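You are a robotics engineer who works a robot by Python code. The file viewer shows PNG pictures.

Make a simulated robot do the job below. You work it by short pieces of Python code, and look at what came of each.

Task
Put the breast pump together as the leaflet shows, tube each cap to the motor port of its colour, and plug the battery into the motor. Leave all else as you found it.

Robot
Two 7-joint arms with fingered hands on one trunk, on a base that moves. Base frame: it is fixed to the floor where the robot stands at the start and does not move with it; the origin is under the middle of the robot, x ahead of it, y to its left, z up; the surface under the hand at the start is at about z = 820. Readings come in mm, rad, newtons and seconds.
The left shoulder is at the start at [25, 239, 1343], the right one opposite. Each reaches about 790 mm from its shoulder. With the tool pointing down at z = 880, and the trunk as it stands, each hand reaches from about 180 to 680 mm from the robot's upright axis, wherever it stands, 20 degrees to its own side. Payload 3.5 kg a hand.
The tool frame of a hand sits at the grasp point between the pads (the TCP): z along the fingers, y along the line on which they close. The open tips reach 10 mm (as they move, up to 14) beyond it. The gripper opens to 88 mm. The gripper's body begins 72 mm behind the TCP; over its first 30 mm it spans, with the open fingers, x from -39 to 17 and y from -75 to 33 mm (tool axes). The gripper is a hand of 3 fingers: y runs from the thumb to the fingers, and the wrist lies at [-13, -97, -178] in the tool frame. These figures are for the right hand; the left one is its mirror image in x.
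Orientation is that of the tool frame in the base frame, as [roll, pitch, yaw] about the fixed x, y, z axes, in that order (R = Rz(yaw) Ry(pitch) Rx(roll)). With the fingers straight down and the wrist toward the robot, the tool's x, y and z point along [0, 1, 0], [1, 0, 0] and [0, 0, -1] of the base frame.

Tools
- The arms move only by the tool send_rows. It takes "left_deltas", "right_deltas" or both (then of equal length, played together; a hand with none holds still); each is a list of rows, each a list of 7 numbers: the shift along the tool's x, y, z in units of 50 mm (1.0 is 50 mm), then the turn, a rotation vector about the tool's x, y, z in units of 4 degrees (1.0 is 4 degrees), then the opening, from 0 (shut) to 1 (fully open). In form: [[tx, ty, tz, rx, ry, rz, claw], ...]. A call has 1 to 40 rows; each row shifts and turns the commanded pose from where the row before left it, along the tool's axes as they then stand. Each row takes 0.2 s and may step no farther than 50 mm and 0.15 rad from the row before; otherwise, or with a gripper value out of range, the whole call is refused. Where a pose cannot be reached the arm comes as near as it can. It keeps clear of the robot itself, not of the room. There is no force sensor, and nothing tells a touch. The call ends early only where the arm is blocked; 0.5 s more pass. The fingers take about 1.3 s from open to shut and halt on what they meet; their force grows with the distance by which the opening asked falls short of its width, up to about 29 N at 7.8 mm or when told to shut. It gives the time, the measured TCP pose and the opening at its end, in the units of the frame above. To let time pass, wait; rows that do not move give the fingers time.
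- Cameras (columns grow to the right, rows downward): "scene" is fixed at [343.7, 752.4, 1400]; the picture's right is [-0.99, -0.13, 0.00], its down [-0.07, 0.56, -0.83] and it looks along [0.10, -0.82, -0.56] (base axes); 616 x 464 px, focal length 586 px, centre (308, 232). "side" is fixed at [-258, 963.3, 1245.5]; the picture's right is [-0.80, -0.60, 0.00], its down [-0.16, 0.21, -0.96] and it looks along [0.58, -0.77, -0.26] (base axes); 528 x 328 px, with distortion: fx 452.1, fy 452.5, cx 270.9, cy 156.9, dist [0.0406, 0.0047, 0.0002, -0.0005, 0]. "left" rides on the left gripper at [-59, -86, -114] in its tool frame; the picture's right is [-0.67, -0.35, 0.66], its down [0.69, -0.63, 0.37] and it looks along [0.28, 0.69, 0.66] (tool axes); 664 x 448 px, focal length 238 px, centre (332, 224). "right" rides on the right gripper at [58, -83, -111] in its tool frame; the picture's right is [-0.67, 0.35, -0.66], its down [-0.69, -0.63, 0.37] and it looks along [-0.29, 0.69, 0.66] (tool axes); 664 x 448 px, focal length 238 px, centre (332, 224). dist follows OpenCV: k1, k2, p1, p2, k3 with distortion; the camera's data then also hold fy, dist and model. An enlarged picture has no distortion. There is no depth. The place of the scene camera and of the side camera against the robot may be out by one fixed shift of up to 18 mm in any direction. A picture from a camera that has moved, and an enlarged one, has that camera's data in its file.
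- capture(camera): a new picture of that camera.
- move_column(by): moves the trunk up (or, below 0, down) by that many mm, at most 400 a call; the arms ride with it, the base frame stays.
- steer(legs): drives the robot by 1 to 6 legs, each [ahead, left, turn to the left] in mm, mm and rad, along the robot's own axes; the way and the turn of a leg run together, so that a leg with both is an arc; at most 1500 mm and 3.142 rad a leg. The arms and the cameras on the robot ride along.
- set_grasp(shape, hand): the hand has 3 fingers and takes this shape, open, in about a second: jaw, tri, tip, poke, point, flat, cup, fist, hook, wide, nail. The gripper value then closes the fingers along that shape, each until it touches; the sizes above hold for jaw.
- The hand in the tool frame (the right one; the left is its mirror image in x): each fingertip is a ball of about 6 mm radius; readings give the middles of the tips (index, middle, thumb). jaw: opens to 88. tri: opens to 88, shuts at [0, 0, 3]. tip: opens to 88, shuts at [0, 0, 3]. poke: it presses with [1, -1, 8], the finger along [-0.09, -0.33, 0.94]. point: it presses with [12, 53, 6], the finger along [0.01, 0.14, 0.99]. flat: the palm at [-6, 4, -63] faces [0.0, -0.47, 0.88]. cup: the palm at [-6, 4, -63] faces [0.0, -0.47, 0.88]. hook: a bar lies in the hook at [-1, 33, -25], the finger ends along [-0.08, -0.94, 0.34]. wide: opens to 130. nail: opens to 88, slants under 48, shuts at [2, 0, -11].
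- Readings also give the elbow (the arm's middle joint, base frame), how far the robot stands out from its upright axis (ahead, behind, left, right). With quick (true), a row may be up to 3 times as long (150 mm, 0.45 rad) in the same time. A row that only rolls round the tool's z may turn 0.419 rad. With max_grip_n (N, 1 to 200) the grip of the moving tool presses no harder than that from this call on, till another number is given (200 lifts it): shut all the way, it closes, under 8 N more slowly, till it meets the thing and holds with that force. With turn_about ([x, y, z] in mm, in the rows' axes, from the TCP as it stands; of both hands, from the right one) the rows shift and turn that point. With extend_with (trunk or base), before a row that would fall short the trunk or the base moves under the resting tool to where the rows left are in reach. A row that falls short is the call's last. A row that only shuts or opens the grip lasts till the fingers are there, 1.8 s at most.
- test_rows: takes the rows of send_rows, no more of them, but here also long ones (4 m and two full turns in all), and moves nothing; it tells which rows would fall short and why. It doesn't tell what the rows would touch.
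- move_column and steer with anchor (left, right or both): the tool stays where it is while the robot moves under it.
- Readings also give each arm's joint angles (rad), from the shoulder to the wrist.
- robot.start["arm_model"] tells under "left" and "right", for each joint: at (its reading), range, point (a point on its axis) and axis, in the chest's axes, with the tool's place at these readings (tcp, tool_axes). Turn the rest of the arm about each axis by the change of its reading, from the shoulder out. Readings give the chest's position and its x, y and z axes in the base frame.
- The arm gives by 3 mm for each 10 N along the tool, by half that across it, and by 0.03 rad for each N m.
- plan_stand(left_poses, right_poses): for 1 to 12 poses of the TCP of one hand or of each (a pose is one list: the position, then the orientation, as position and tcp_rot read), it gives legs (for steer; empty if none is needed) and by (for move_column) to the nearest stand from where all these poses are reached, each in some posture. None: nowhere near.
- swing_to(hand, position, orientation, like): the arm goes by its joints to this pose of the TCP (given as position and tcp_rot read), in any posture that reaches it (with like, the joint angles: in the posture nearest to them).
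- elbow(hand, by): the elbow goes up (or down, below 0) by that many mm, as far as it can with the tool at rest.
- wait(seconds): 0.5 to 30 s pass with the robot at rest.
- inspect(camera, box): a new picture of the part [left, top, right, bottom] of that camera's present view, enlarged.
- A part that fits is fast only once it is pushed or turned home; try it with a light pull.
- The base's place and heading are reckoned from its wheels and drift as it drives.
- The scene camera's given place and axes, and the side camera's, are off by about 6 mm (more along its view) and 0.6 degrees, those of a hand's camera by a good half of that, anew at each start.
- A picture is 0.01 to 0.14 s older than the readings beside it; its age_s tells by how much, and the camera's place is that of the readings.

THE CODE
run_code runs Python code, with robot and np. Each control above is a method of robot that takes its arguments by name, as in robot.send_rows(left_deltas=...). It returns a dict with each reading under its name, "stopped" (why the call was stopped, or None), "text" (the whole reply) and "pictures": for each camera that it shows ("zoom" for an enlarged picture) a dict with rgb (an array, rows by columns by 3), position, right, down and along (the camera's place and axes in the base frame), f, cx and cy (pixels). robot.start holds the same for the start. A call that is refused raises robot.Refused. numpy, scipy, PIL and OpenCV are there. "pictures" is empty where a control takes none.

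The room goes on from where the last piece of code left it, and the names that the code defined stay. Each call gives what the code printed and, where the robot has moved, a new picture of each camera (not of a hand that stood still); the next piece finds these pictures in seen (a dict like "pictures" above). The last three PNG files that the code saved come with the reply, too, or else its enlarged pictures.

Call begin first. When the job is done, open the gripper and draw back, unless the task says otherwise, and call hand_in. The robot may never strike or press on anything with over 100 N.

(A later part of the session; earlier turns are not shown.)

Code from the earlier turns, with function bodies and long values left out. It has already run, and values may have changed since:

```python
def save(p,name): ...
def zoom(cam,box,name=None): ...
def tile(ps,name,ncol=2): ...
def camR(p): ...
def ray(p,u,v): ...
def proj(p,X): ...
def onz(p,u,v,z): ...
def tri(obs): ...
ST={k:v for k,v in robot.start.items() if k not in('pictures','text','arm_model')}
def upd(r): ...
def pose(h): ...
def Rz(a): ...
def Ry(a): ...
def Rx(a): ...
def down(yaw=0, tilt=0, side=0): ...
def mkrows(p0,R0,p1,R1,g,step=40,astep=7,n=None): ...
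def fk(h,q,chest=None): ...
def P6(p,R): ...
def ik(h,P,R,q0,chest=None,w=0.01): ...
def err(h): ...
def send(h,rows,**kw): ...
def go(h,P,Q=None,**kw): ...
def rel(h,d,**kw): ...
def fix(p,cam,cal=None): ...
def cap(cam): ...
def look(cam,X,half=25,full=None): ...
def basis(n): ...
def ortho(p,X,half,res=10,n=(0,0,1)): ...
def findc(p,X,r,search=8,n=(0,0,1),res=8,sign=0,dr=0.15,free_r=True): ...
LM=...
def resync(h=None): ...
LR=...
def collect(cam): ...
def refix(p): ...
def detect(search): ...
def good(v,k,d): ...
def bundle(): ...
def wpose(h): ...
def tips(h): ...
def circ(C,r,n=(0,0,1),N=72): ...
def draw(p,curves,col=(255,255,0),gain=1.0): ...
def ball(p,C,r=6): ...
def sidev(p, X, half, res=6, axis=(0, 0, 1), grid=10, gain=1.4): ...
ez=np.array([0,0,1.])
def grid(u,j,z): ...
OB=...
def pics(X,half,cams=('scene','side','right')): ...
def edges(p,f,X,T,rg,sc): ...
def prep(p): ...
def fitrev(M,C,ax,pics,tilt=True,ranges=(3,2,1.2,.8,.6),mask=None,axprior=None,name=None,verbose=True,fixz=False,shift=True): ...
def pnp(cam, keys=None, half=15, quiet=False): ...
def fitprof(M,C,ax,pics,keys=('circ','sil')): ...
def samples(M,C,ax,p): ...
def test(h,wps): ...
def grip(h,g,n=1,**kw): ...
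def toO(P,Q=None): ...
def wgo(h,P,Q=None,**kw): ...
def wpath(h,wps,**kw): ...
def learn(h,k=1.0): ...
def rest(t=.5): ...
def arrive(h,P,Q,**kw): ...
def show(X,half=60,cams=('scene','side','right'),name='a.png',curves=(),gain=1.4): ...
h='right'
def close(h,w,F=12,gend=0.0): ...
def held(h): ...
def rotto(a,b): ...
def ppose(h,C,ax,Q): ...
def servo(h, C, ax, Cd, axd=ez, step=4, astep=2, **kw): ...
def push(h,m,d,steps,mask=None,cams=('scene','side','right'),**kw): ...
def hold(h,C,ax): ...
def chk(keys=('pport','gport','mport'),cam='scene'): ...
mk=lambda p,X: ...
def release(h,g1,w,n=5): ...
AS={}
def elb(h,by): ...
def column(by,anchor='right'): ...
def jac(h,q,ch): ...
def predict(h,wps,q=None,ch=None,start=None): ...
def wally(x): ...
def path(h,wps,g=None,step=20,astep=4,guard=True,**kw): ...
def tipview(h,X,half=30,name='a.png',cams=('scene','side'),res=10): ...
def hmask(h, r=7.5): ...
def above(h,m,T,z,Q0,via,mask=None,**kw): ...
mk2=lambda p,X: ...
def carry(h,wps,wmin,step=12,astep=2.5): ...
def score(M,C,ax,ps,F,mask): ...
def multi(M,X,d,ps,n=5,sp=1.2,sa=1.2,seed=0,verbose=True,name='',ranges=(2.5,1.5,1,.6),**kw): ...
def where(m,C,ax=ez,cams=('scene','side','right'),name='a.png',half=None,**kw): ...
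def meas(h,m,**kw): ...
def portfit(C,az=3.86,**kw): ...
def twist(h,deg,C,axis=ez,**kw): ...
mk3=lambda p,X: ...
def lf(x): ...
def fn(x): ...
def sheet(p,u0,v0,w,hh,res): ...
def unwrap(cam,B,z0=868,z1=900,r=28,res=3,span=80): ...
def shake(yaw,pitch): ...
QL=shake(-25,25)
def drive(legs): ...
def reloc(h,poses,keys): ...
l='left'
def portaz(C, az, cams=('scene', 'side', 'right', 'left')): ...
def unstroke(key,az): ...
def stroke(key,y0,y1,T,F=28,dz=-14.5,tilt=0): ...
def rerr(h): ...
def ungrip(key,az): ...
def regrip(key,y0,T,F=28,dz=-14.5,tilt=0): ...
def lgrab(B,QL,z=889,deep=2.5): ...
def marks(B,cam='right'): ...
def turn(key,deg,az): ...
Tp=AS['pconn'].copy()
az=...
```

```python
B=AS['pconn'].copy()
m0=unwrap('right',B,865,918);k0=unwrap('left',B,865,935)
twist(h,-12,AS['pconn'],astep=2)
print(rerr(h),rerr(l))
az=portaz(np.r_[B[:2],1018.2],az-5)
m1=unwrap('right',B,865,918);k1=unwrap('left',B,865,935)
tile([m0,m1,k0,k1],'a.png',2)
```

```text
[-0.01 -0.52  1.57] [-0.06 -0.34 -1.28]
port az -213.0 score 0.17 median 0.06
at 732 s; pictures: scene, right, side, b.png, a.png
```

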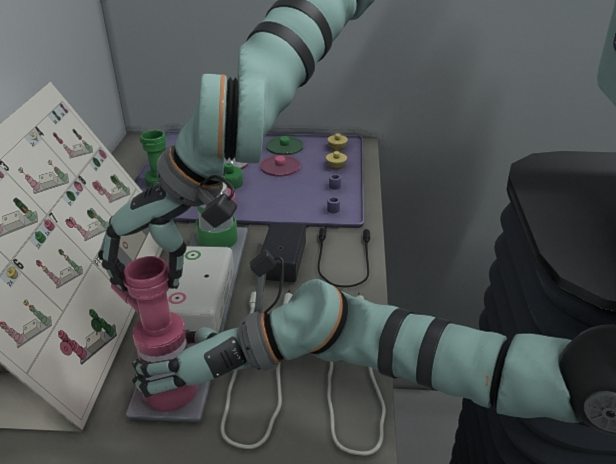

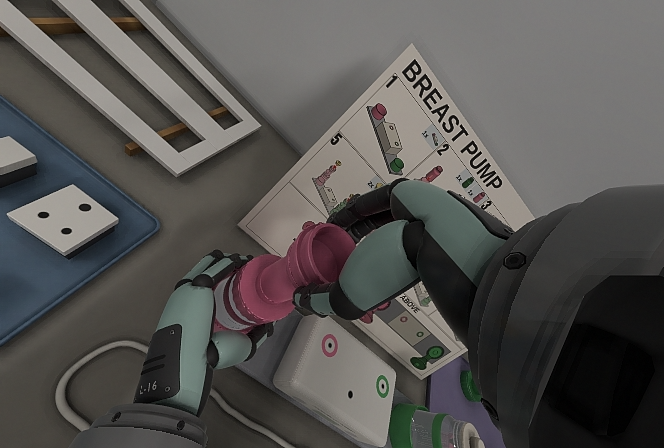

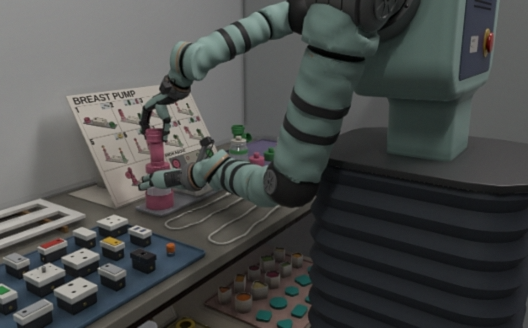

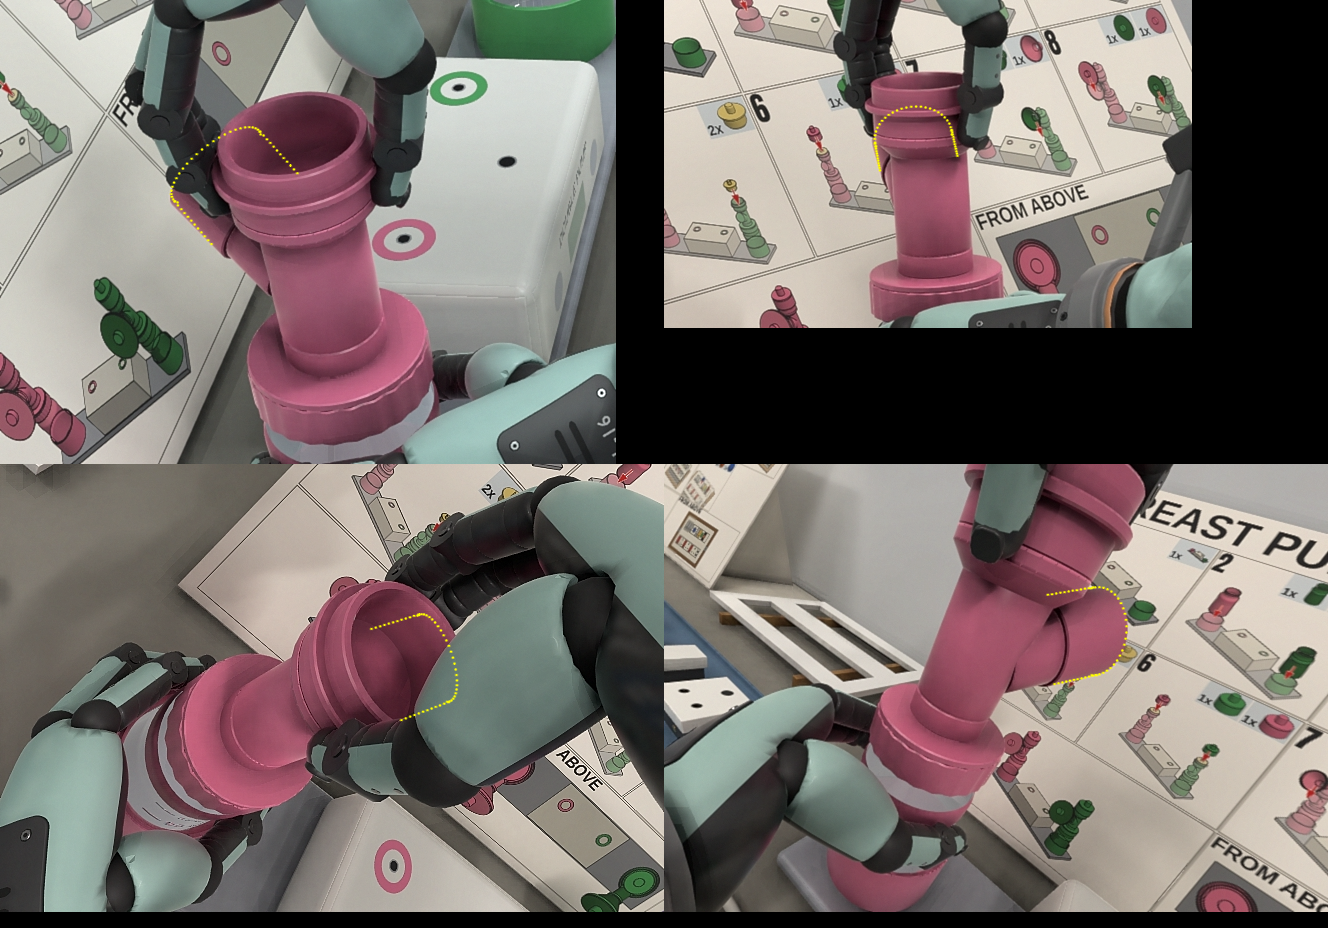

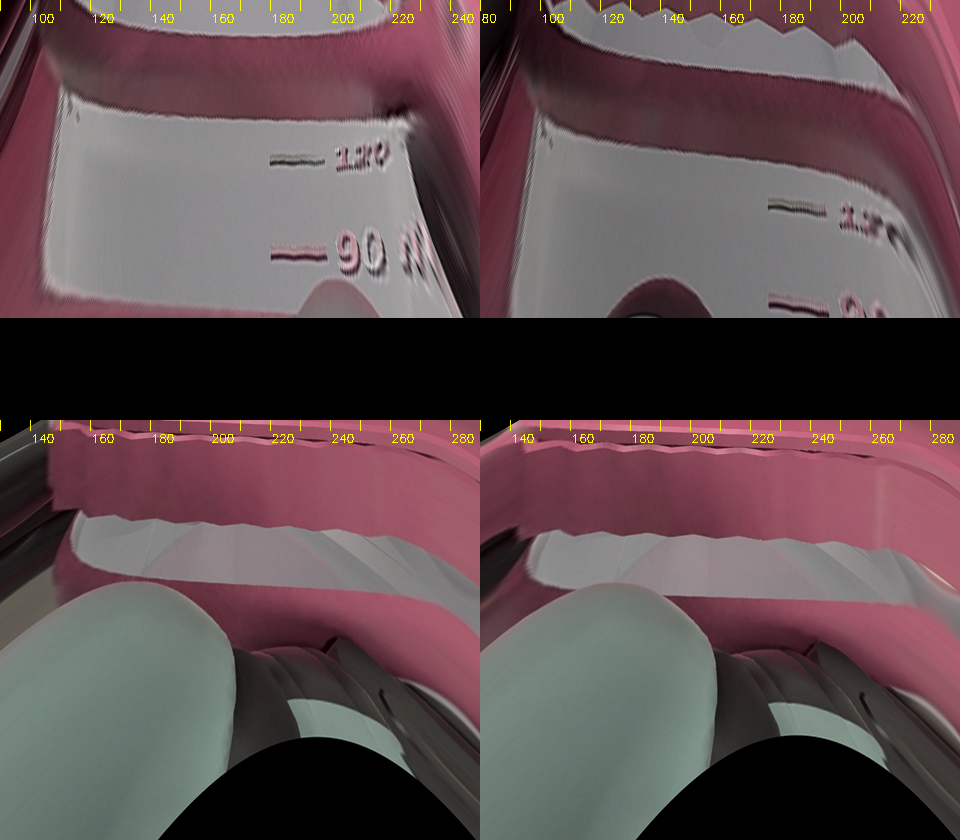

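```python
chk(['pport','gport','mport'],'scene')
C,ax=where('conn',np.r_[B[:2],1018.2],mask=hmask(h),n=8,sp=2,cams=('scene','side','right','left'));az=portaz(C,az-5)
twist(h,5,AS['pconn'],astep=1.5)
print(rerr(h),rerr(l))
C,ax=where('conn',np.r_[B[:2],1018.2],mask=hmask(h),n=8,sp=2,cams=('scene','side','right','left'));az=portaz(C,az-5)
chk(['pport','gport','mport'],'scene')
```

```text
pport [-1.99  0.55] 4.1 | gport [-1.06  0.63] 4.4 | mport [-1.52  0.29] 4.3 | 
conn score 296/474 C [ 580.64  302.94 1018.35] ax [ 0.57 -0.55 89.21]
port az -209.0 score 0.17 median 0.07
[-0.36 -0.18  1.16] [-0.08 -0.26 -1.21]
conn score 290/483 C [ 580.39  303.8  1018.4 ] ax [ 0.54 -0.3  89.38]
port az -209.0 score 0.24 median 0.07
pport [-2.1   0.58] 4.0 | gport [-1.14  0.66] 4.4 | mport [-1.6   0.32] 4.3 |
at 733 s; pictures: scene, right, side, a.png, b.png
```

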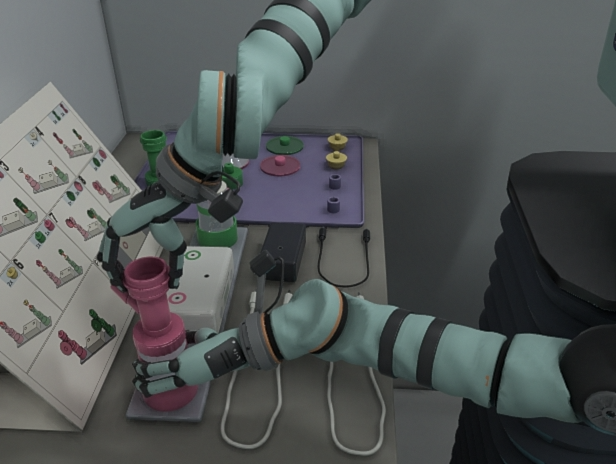

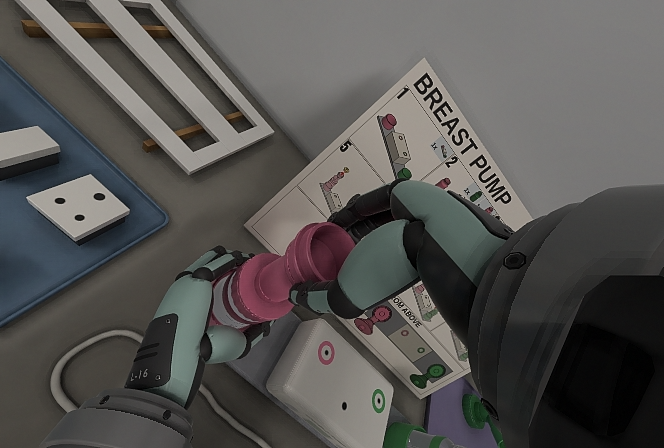

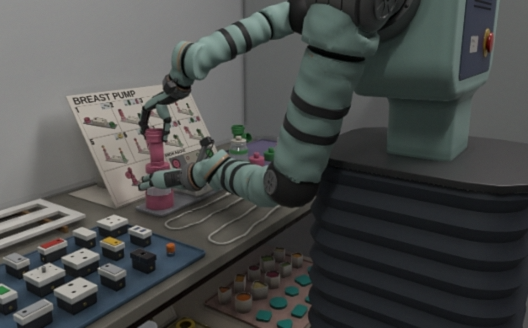

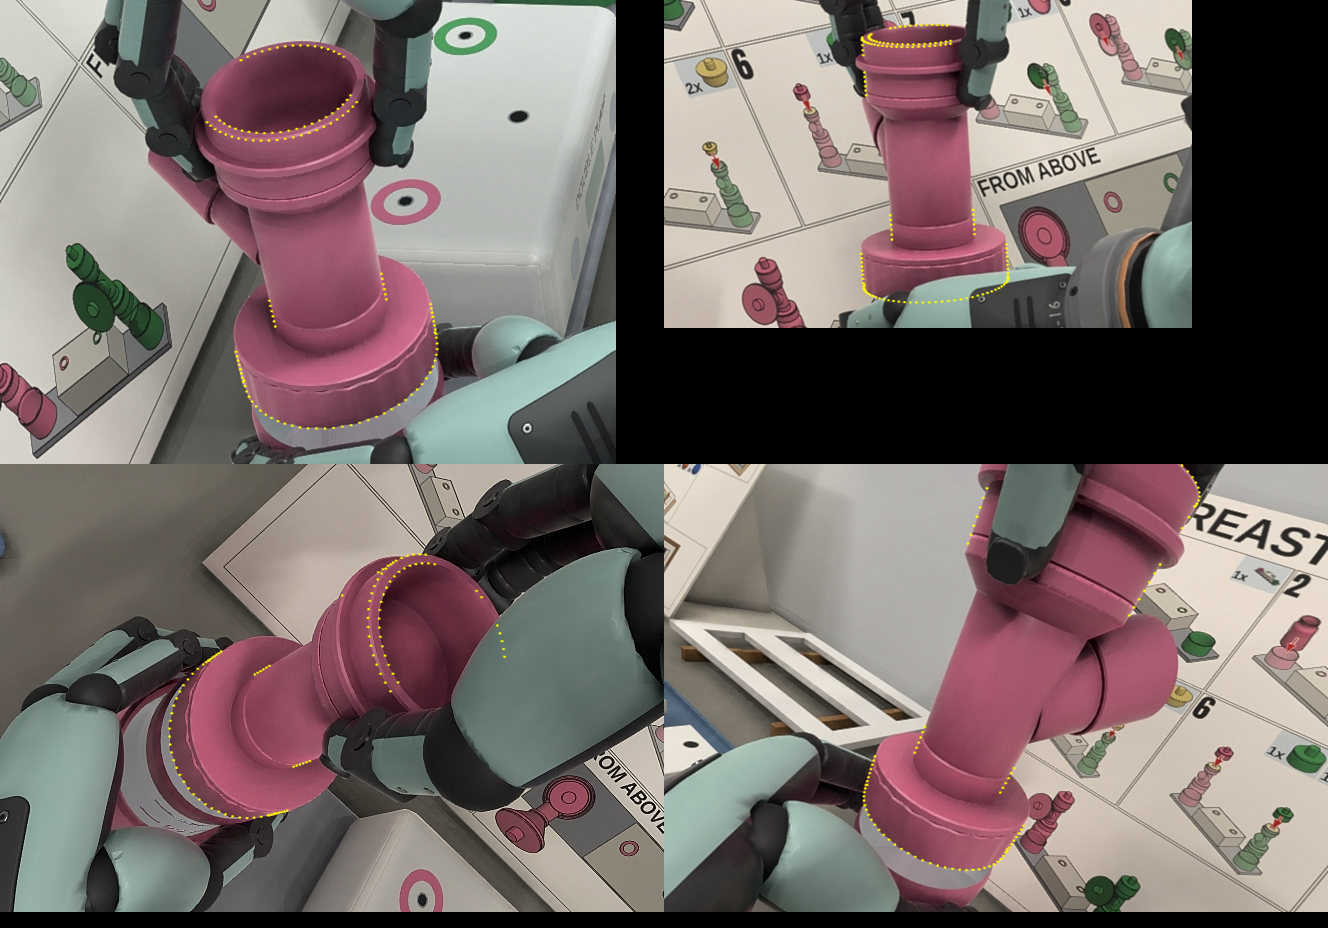

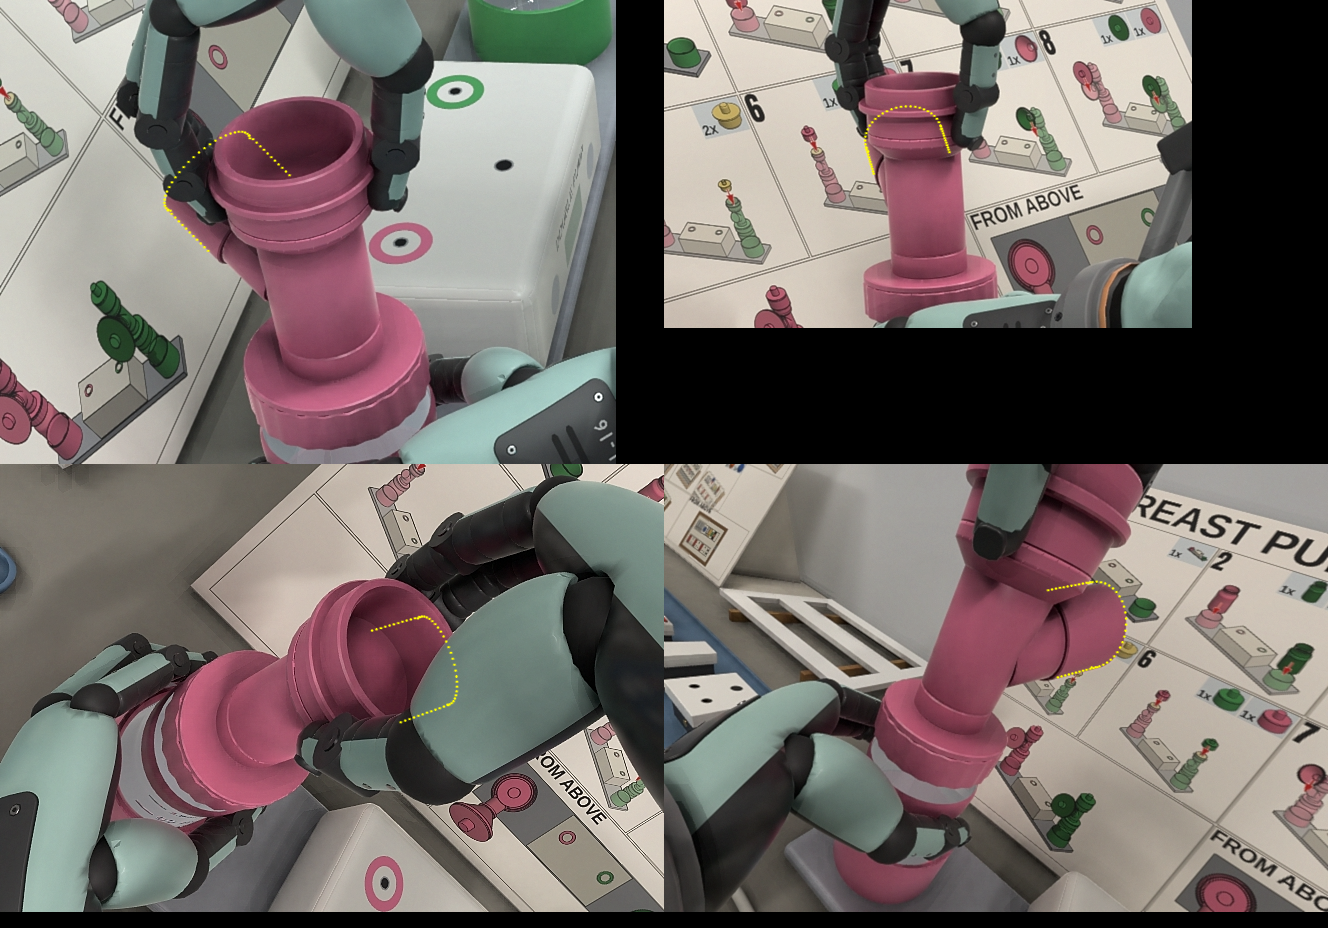

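```python
AS['pconn']=C.copy()
def botmark(C,ax):
    B=C-ax*130;return unwrap('right',B,865,918)
m0=botmark(C,ax);a0=az
twist(h,-13,AS['pconn'],astep=1.5)
print(rerr(h),rerr(l))
C,ax=where('conn',C,mask=hmask(h),n=8,sp=2,cams=('scene','side','right','left'));az=portaz(C,az-10)
m1=botmark(C,ax)
chk(['pport','gport','mport'],'scene')
tile([m0,m1],'a.png',1)
```

```text
[-0.09  0.05  1.11] [ 0.08 -0.28 -0.95]
conn score 247/478 C [ 580.46  303.49 1018.39] ax [ 3.05 -0.94 86.8 ]
port az -179.0 score 0.13 median 0.07
pport [-2.63 -4.57] 1.4 | gport [-4.22  3.59] 4.4 | mport [-5.83  2.37] 4.4 |
at 736 s; pictures: scene, right, side, b.png, a.png
```

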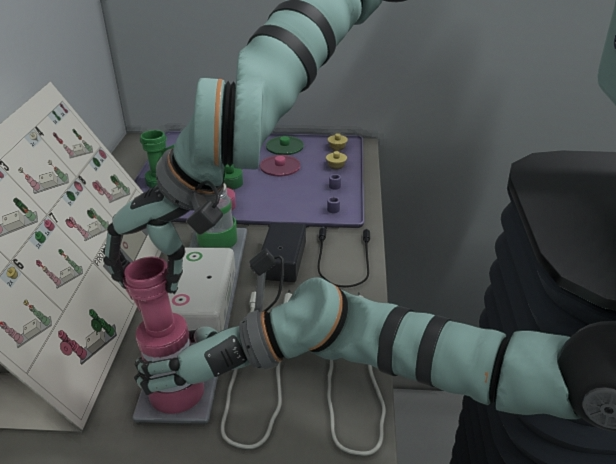

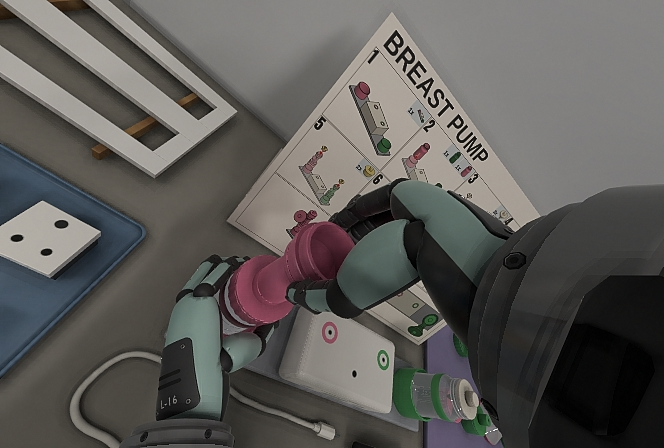

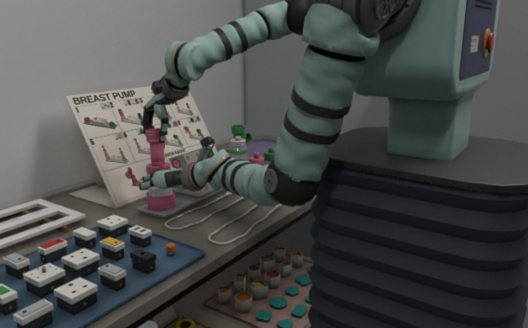

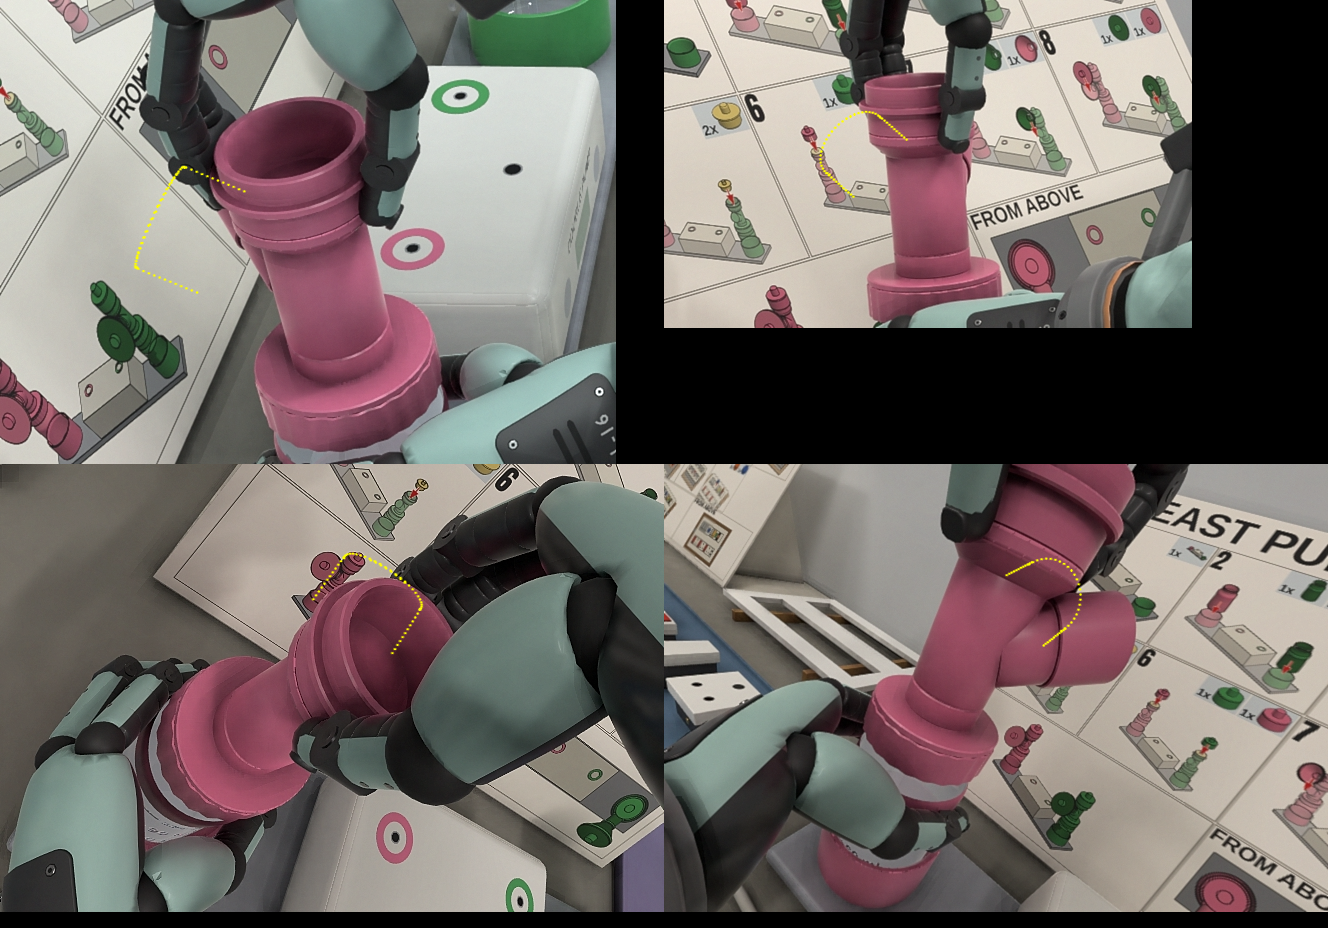

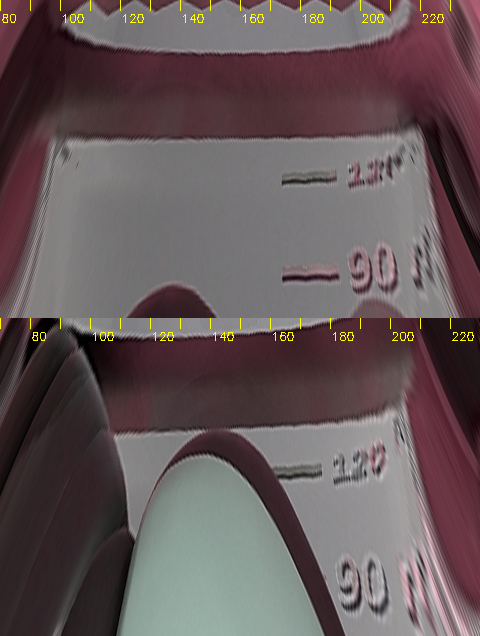

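```python
release(l,1.0,52,8);rest()
C,ax=where('conn',C,ax,mask=hmask(h),n=10,sp=2,cams=('scene','side','right','left'));az=portaz(C,-235)
print(LM,LR)
```

```text
left open 82.1
conn score 268/469 C [ 580.46  300.65 1018.99] ax [ 3.08 -1.43 86.61]
port az -227.0 score 0.16 median 0.08
{'pport': array([602.64, 192.62, 881.25]), 'gport': array([609.11,  96.88, 881.31]), 'mport': array([575.95, 142.74, 881.28]), 'bat': array([489.19,  36.46, 860.36]), 'pcap': array([ 627.02, -129.36,  865.45]), 'gcap': array([ 632.23, -214.21,  865.49]), 'w1': array([ 422.38, -141.79,  853.83]), 'w2': array([ 427.55, -226.54,  853.94]), 'y1': array([ 432.76, -311.41,  843.15]), 'y2': array([ 437.88, -396.34,  843.08])} {'pport': (2.2, 1), 'gport': (2.2, 1), 'mport': (3.2, 1), 'bat': (3.2, 1), 'pcap': (2.2, 1), 'gcap': (2.2, 1), 'w1': (22, -1), 'w2': (22, -1), 'y1': (21.4, -1), 'y2': (21.4, -1)}
at 740 s; pictures: scene, left, side, a.png, b.png
```

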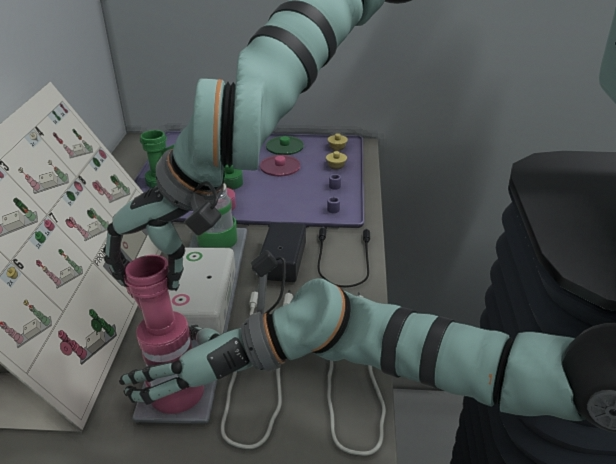

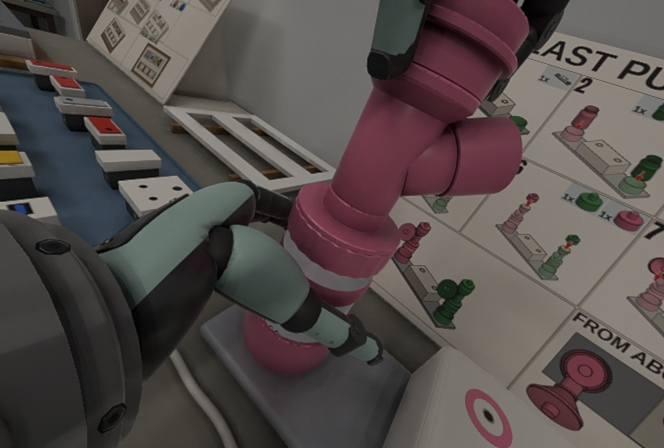

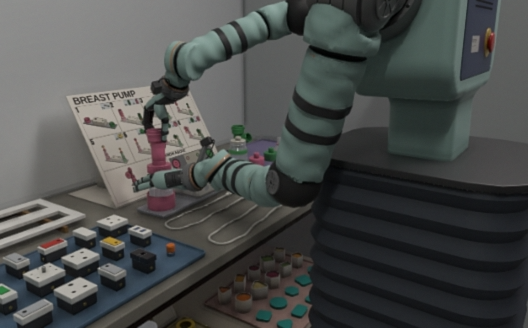

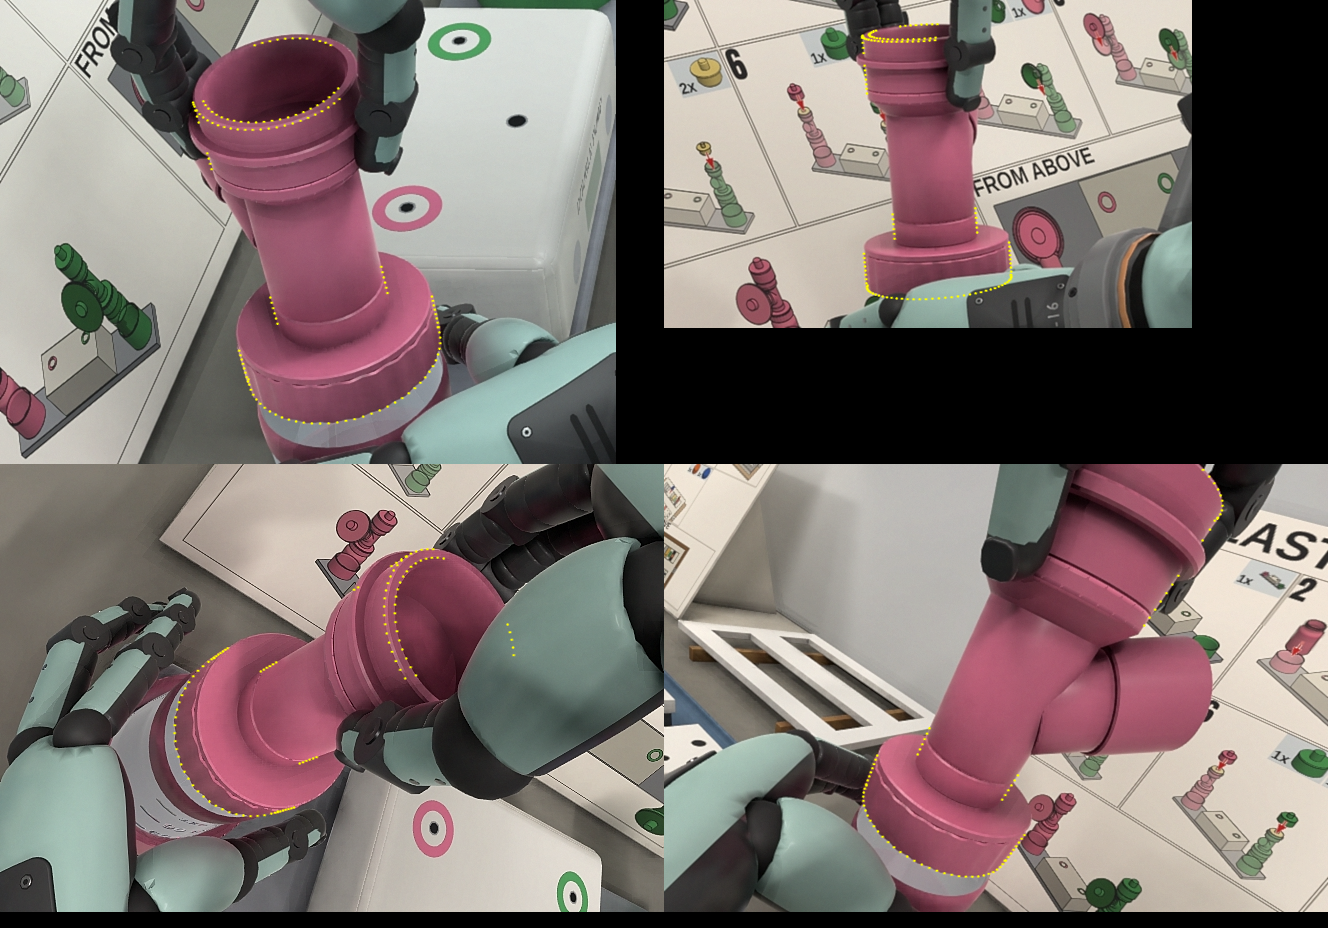

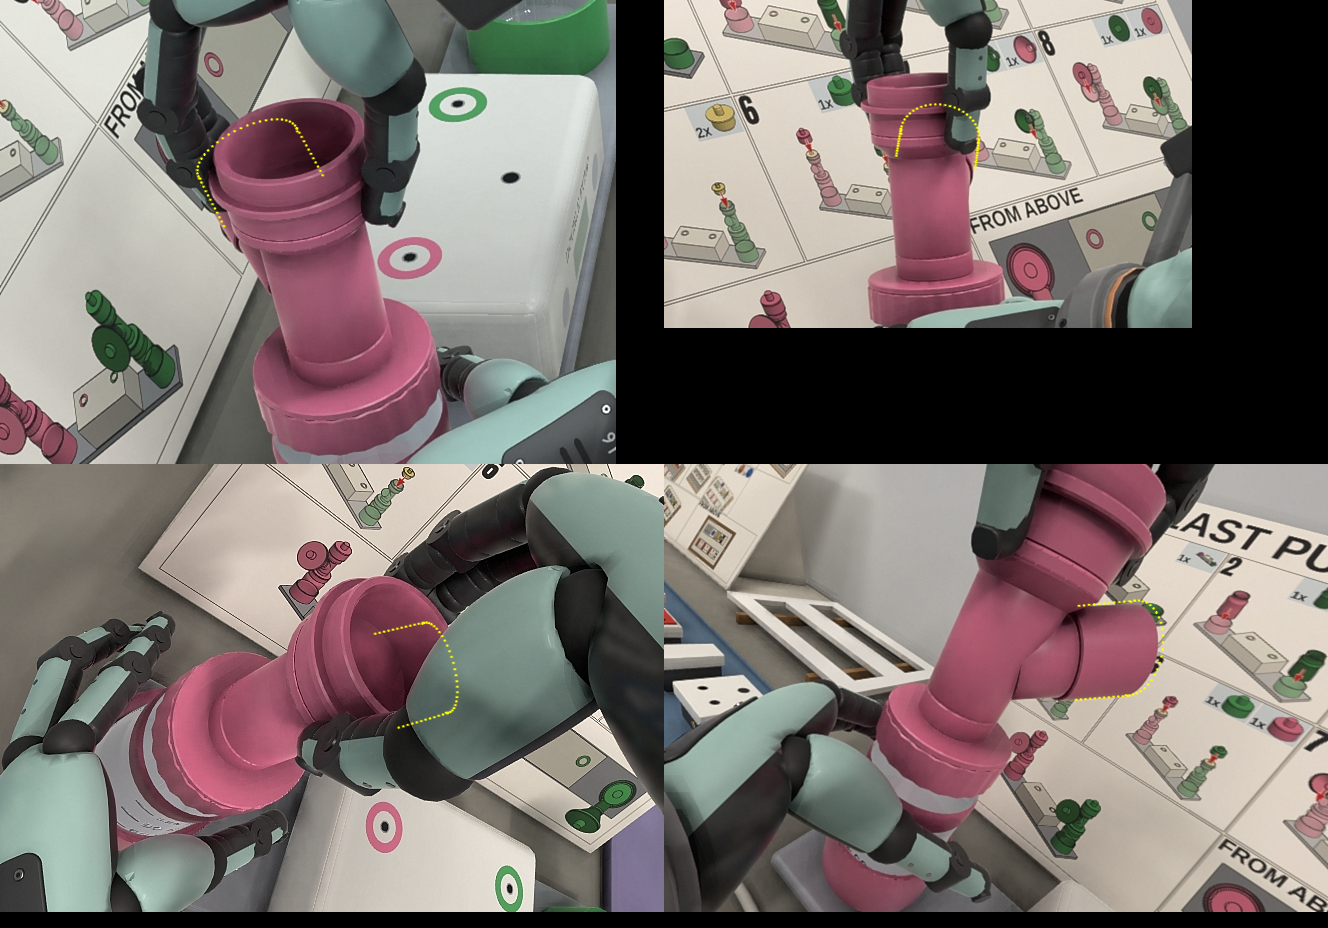

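```python
import copy
LM0=copy.deepcopy(LM);OB0=copy.deepcopy(OB)
def basefit(cam='scene',search=12,keys=('pport','gport','mport')):
    f=cap(cam);A=[];Bn=[]
    for k in keys:
        d=findc(look(cam,LM[k],15+search,f),LM[k],LR[k][0],search,sign=1,dr=.08,res=6)
        if d['score']>3: A.append(LM0[k][:2]);Bn.append(d['C'][:2])
        else: print('lost',k)
    A=np.array(A);Bn=np.array(Bn);a=A-A.mean(0);b=Bn-Bn.mean(0)
    th=np.arctan2((a[:,0]*b[:,1]-a[:,1]*b[:,0]).sum(),(a*b).sum());R=Rz(np.degrees(th))
    T=lambda X:R@(np.array(X)-np.r_[A.mean(0),0])+np.r_[Bn.mean(0),0]
    for k in ('pport','gport','mport'): LM[k]=T(LM0[k])
    for k in ('pcup','gcup'): OB[k]=T(OB0[k])
    global HEAD;HEAD=3.86+np.degrees(th)
    print('base turn %.2f'%np.degrees(th),'shift',Bn.mean(0)-A.mean(0),'res',np.abs(a@R[:2,:2].T-b).max().round(2),'pcup',OB['pcup'],'gcup',OB['gcup'])
basefit()
X,a=where('cup',OB['pcup'],cams=('scene','side','left'),tilt=False,n=6,sp=2)
print(OB0['pcup'],OB0['gcup'])
```

```text
base turn 2.05 shift [-5.9   3.09] res 0.01 pcup [571.51 306.06 866.49] gcup [604.37 -12.04 866.81]
cup score 146/564 C [571.9  305.83 866.13] ax [ 0.  0. 90.]
[583.11 303.53 866.49] [604.55 -15.55 866.81]
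at 740 s; pictures: a.png
```

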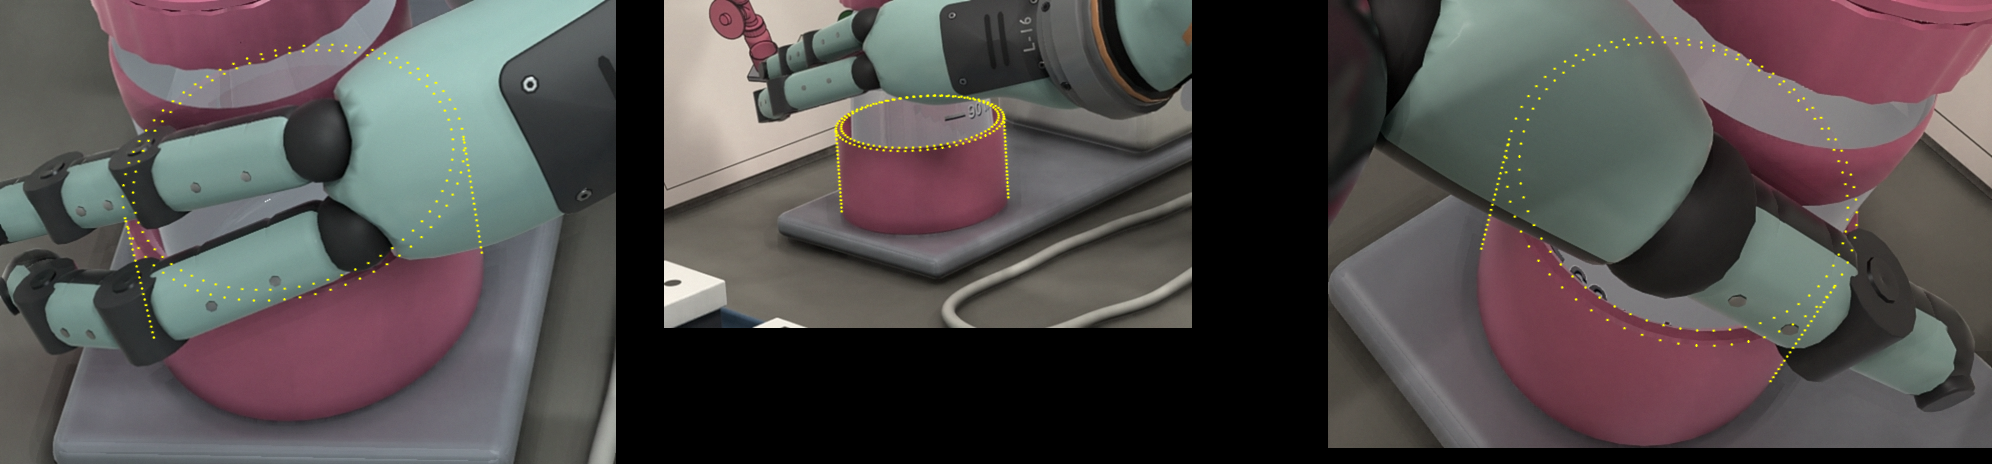

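```python
rel(l,-QL[:,2]*70,step=6,quiet=True);rest()
C,ax=where('conn',C,ax,mask=hmask(h),n=10,sp=2,cams=('scene','side','right','left'));hold(h,C,ax)
servo(h,C,ax,np.r_[OB['pcup'][:2],1018.6])
C,ax=meas(h,'conn',mask=hmask(h),n=8,sp=1.5,cams=('scene','side','right','left'))
basefit()
```

```text
conn score 271/485 C [ 580.45  300.5  1018.91] ax [ 2.97 -1.41 86.71]
conn score 284/501 C [ 571.41  306.54 1018.17] ax [-0.77  0.28 89.18]
lost gport
base turn 2.05 shift [-6.7   2.83] res 0.02 pcup [571.55 306.05 866.49] gcup [604.39 -12.06 866.81]
at 745 s; pictures: scene, right, left, side, a.png
```

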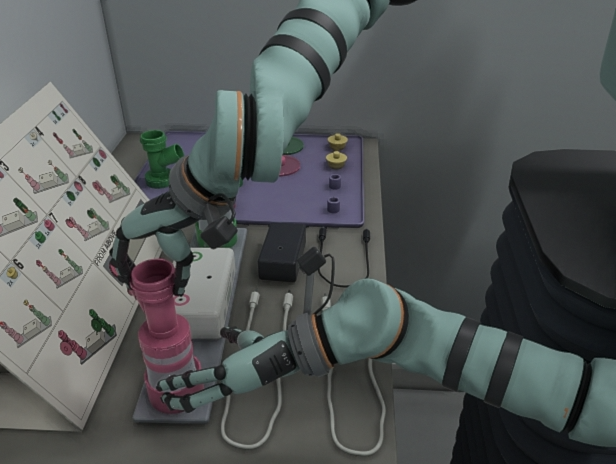

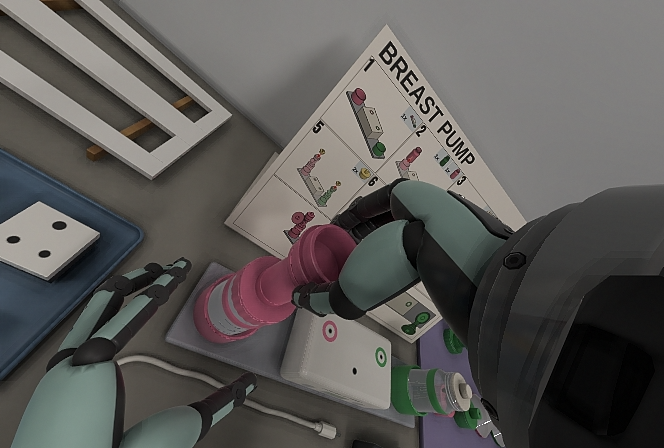

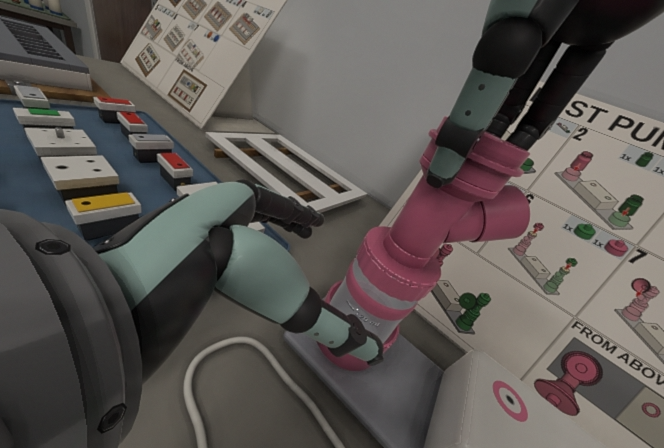

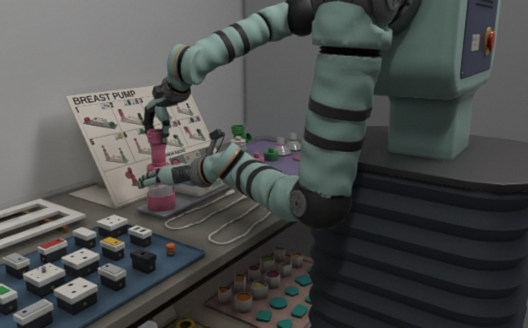

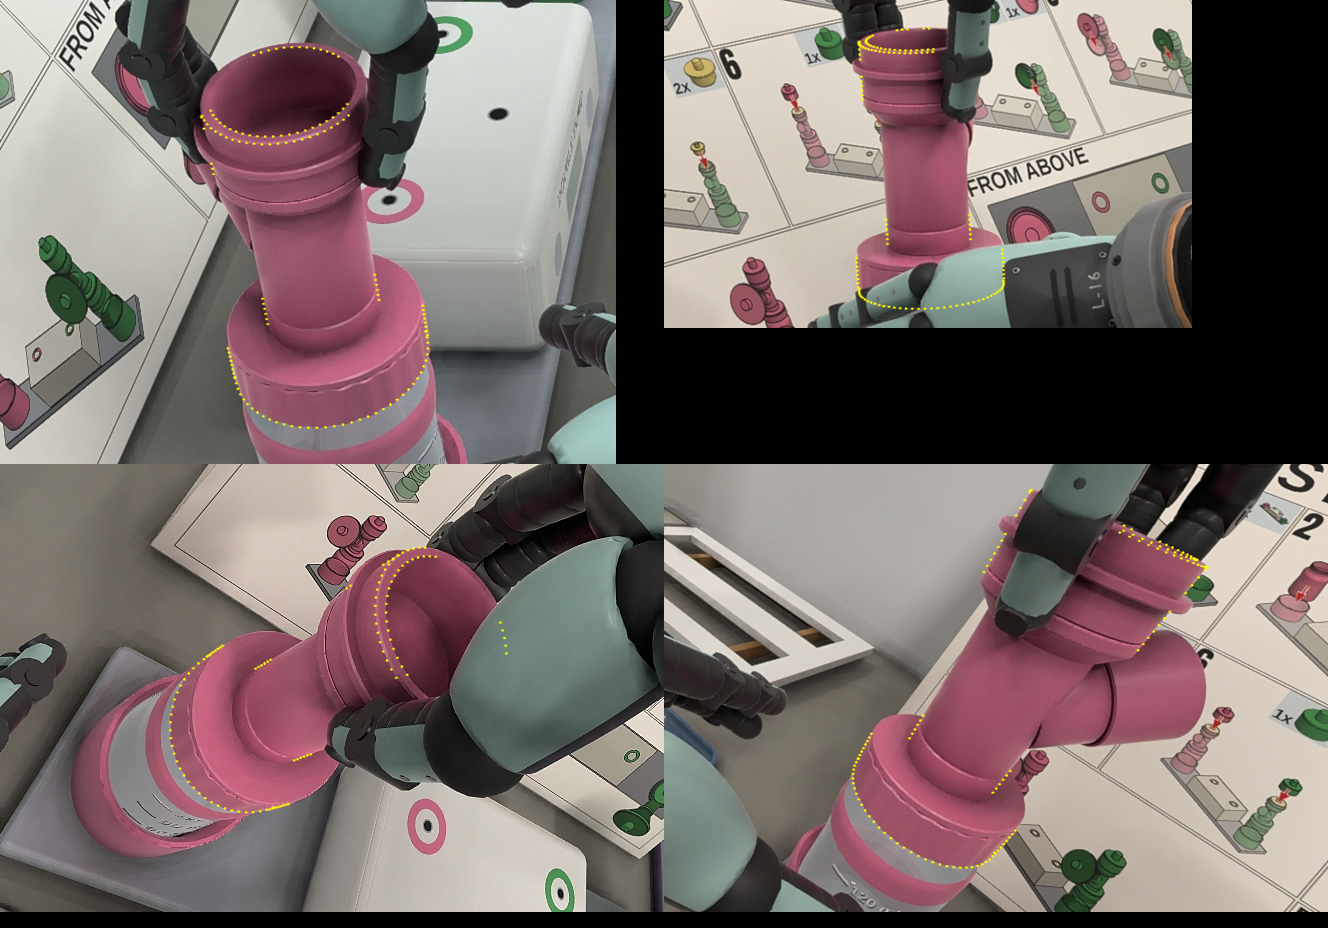

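```python
AS['pconn']=C.copy()
twist(h,-6,C,astep=2);az-=6
az=ungrip('pconn',az-10)
def respin(key,cup,y0,deg,az,F=14,ztop=1018.2):
    C=AS[key].copy();Q=down(y0,0);Pg=C+[0,0,-14.5]+Q[:,0]*1.3-Q[:,1]*1.0
    arrive(h,Pg+[0,0,24],Q,step=10,astep=5);wgo(h,Pg,Q,step=5,quiet=True);rest()
    close(h,45,F);rest();hold(h,C,ez)
    C,ax=meas(h,'conn',mask=hmask(h),n=12,sp=2.2,sa=1.5,ranges=(4,2.5,1.5,1,.6),cams=('scene','side','right','left'))
    T=np.r_[OB[cup][:2],ztop+1.0];servo(h,C,ax,T)
    twist(h,deg,T,astep=3)
    C,ax=meas(h,'conn',mask=hmask(h),n=8,sp=1.8,cams=('scene','side','right','left'))
    servo(h,C,ax,T-[0,0,1.4]);AS[key]=T-[0,0,.5]
    return portaz(AS[key],az+deg-10)
print(test(h,[(AS['pconn']+[0,0,10],down(85,0))]))
```

```text
right open 60.9
conn score 303/534 C [ 570.69  305.11 1017.89] ax [-0.17  0.04 89.83]
port az -227.0 score 0.21 median 0.08
every row is in reach
at 751 s; pictures: scene, right, side, a.png, b.png
```

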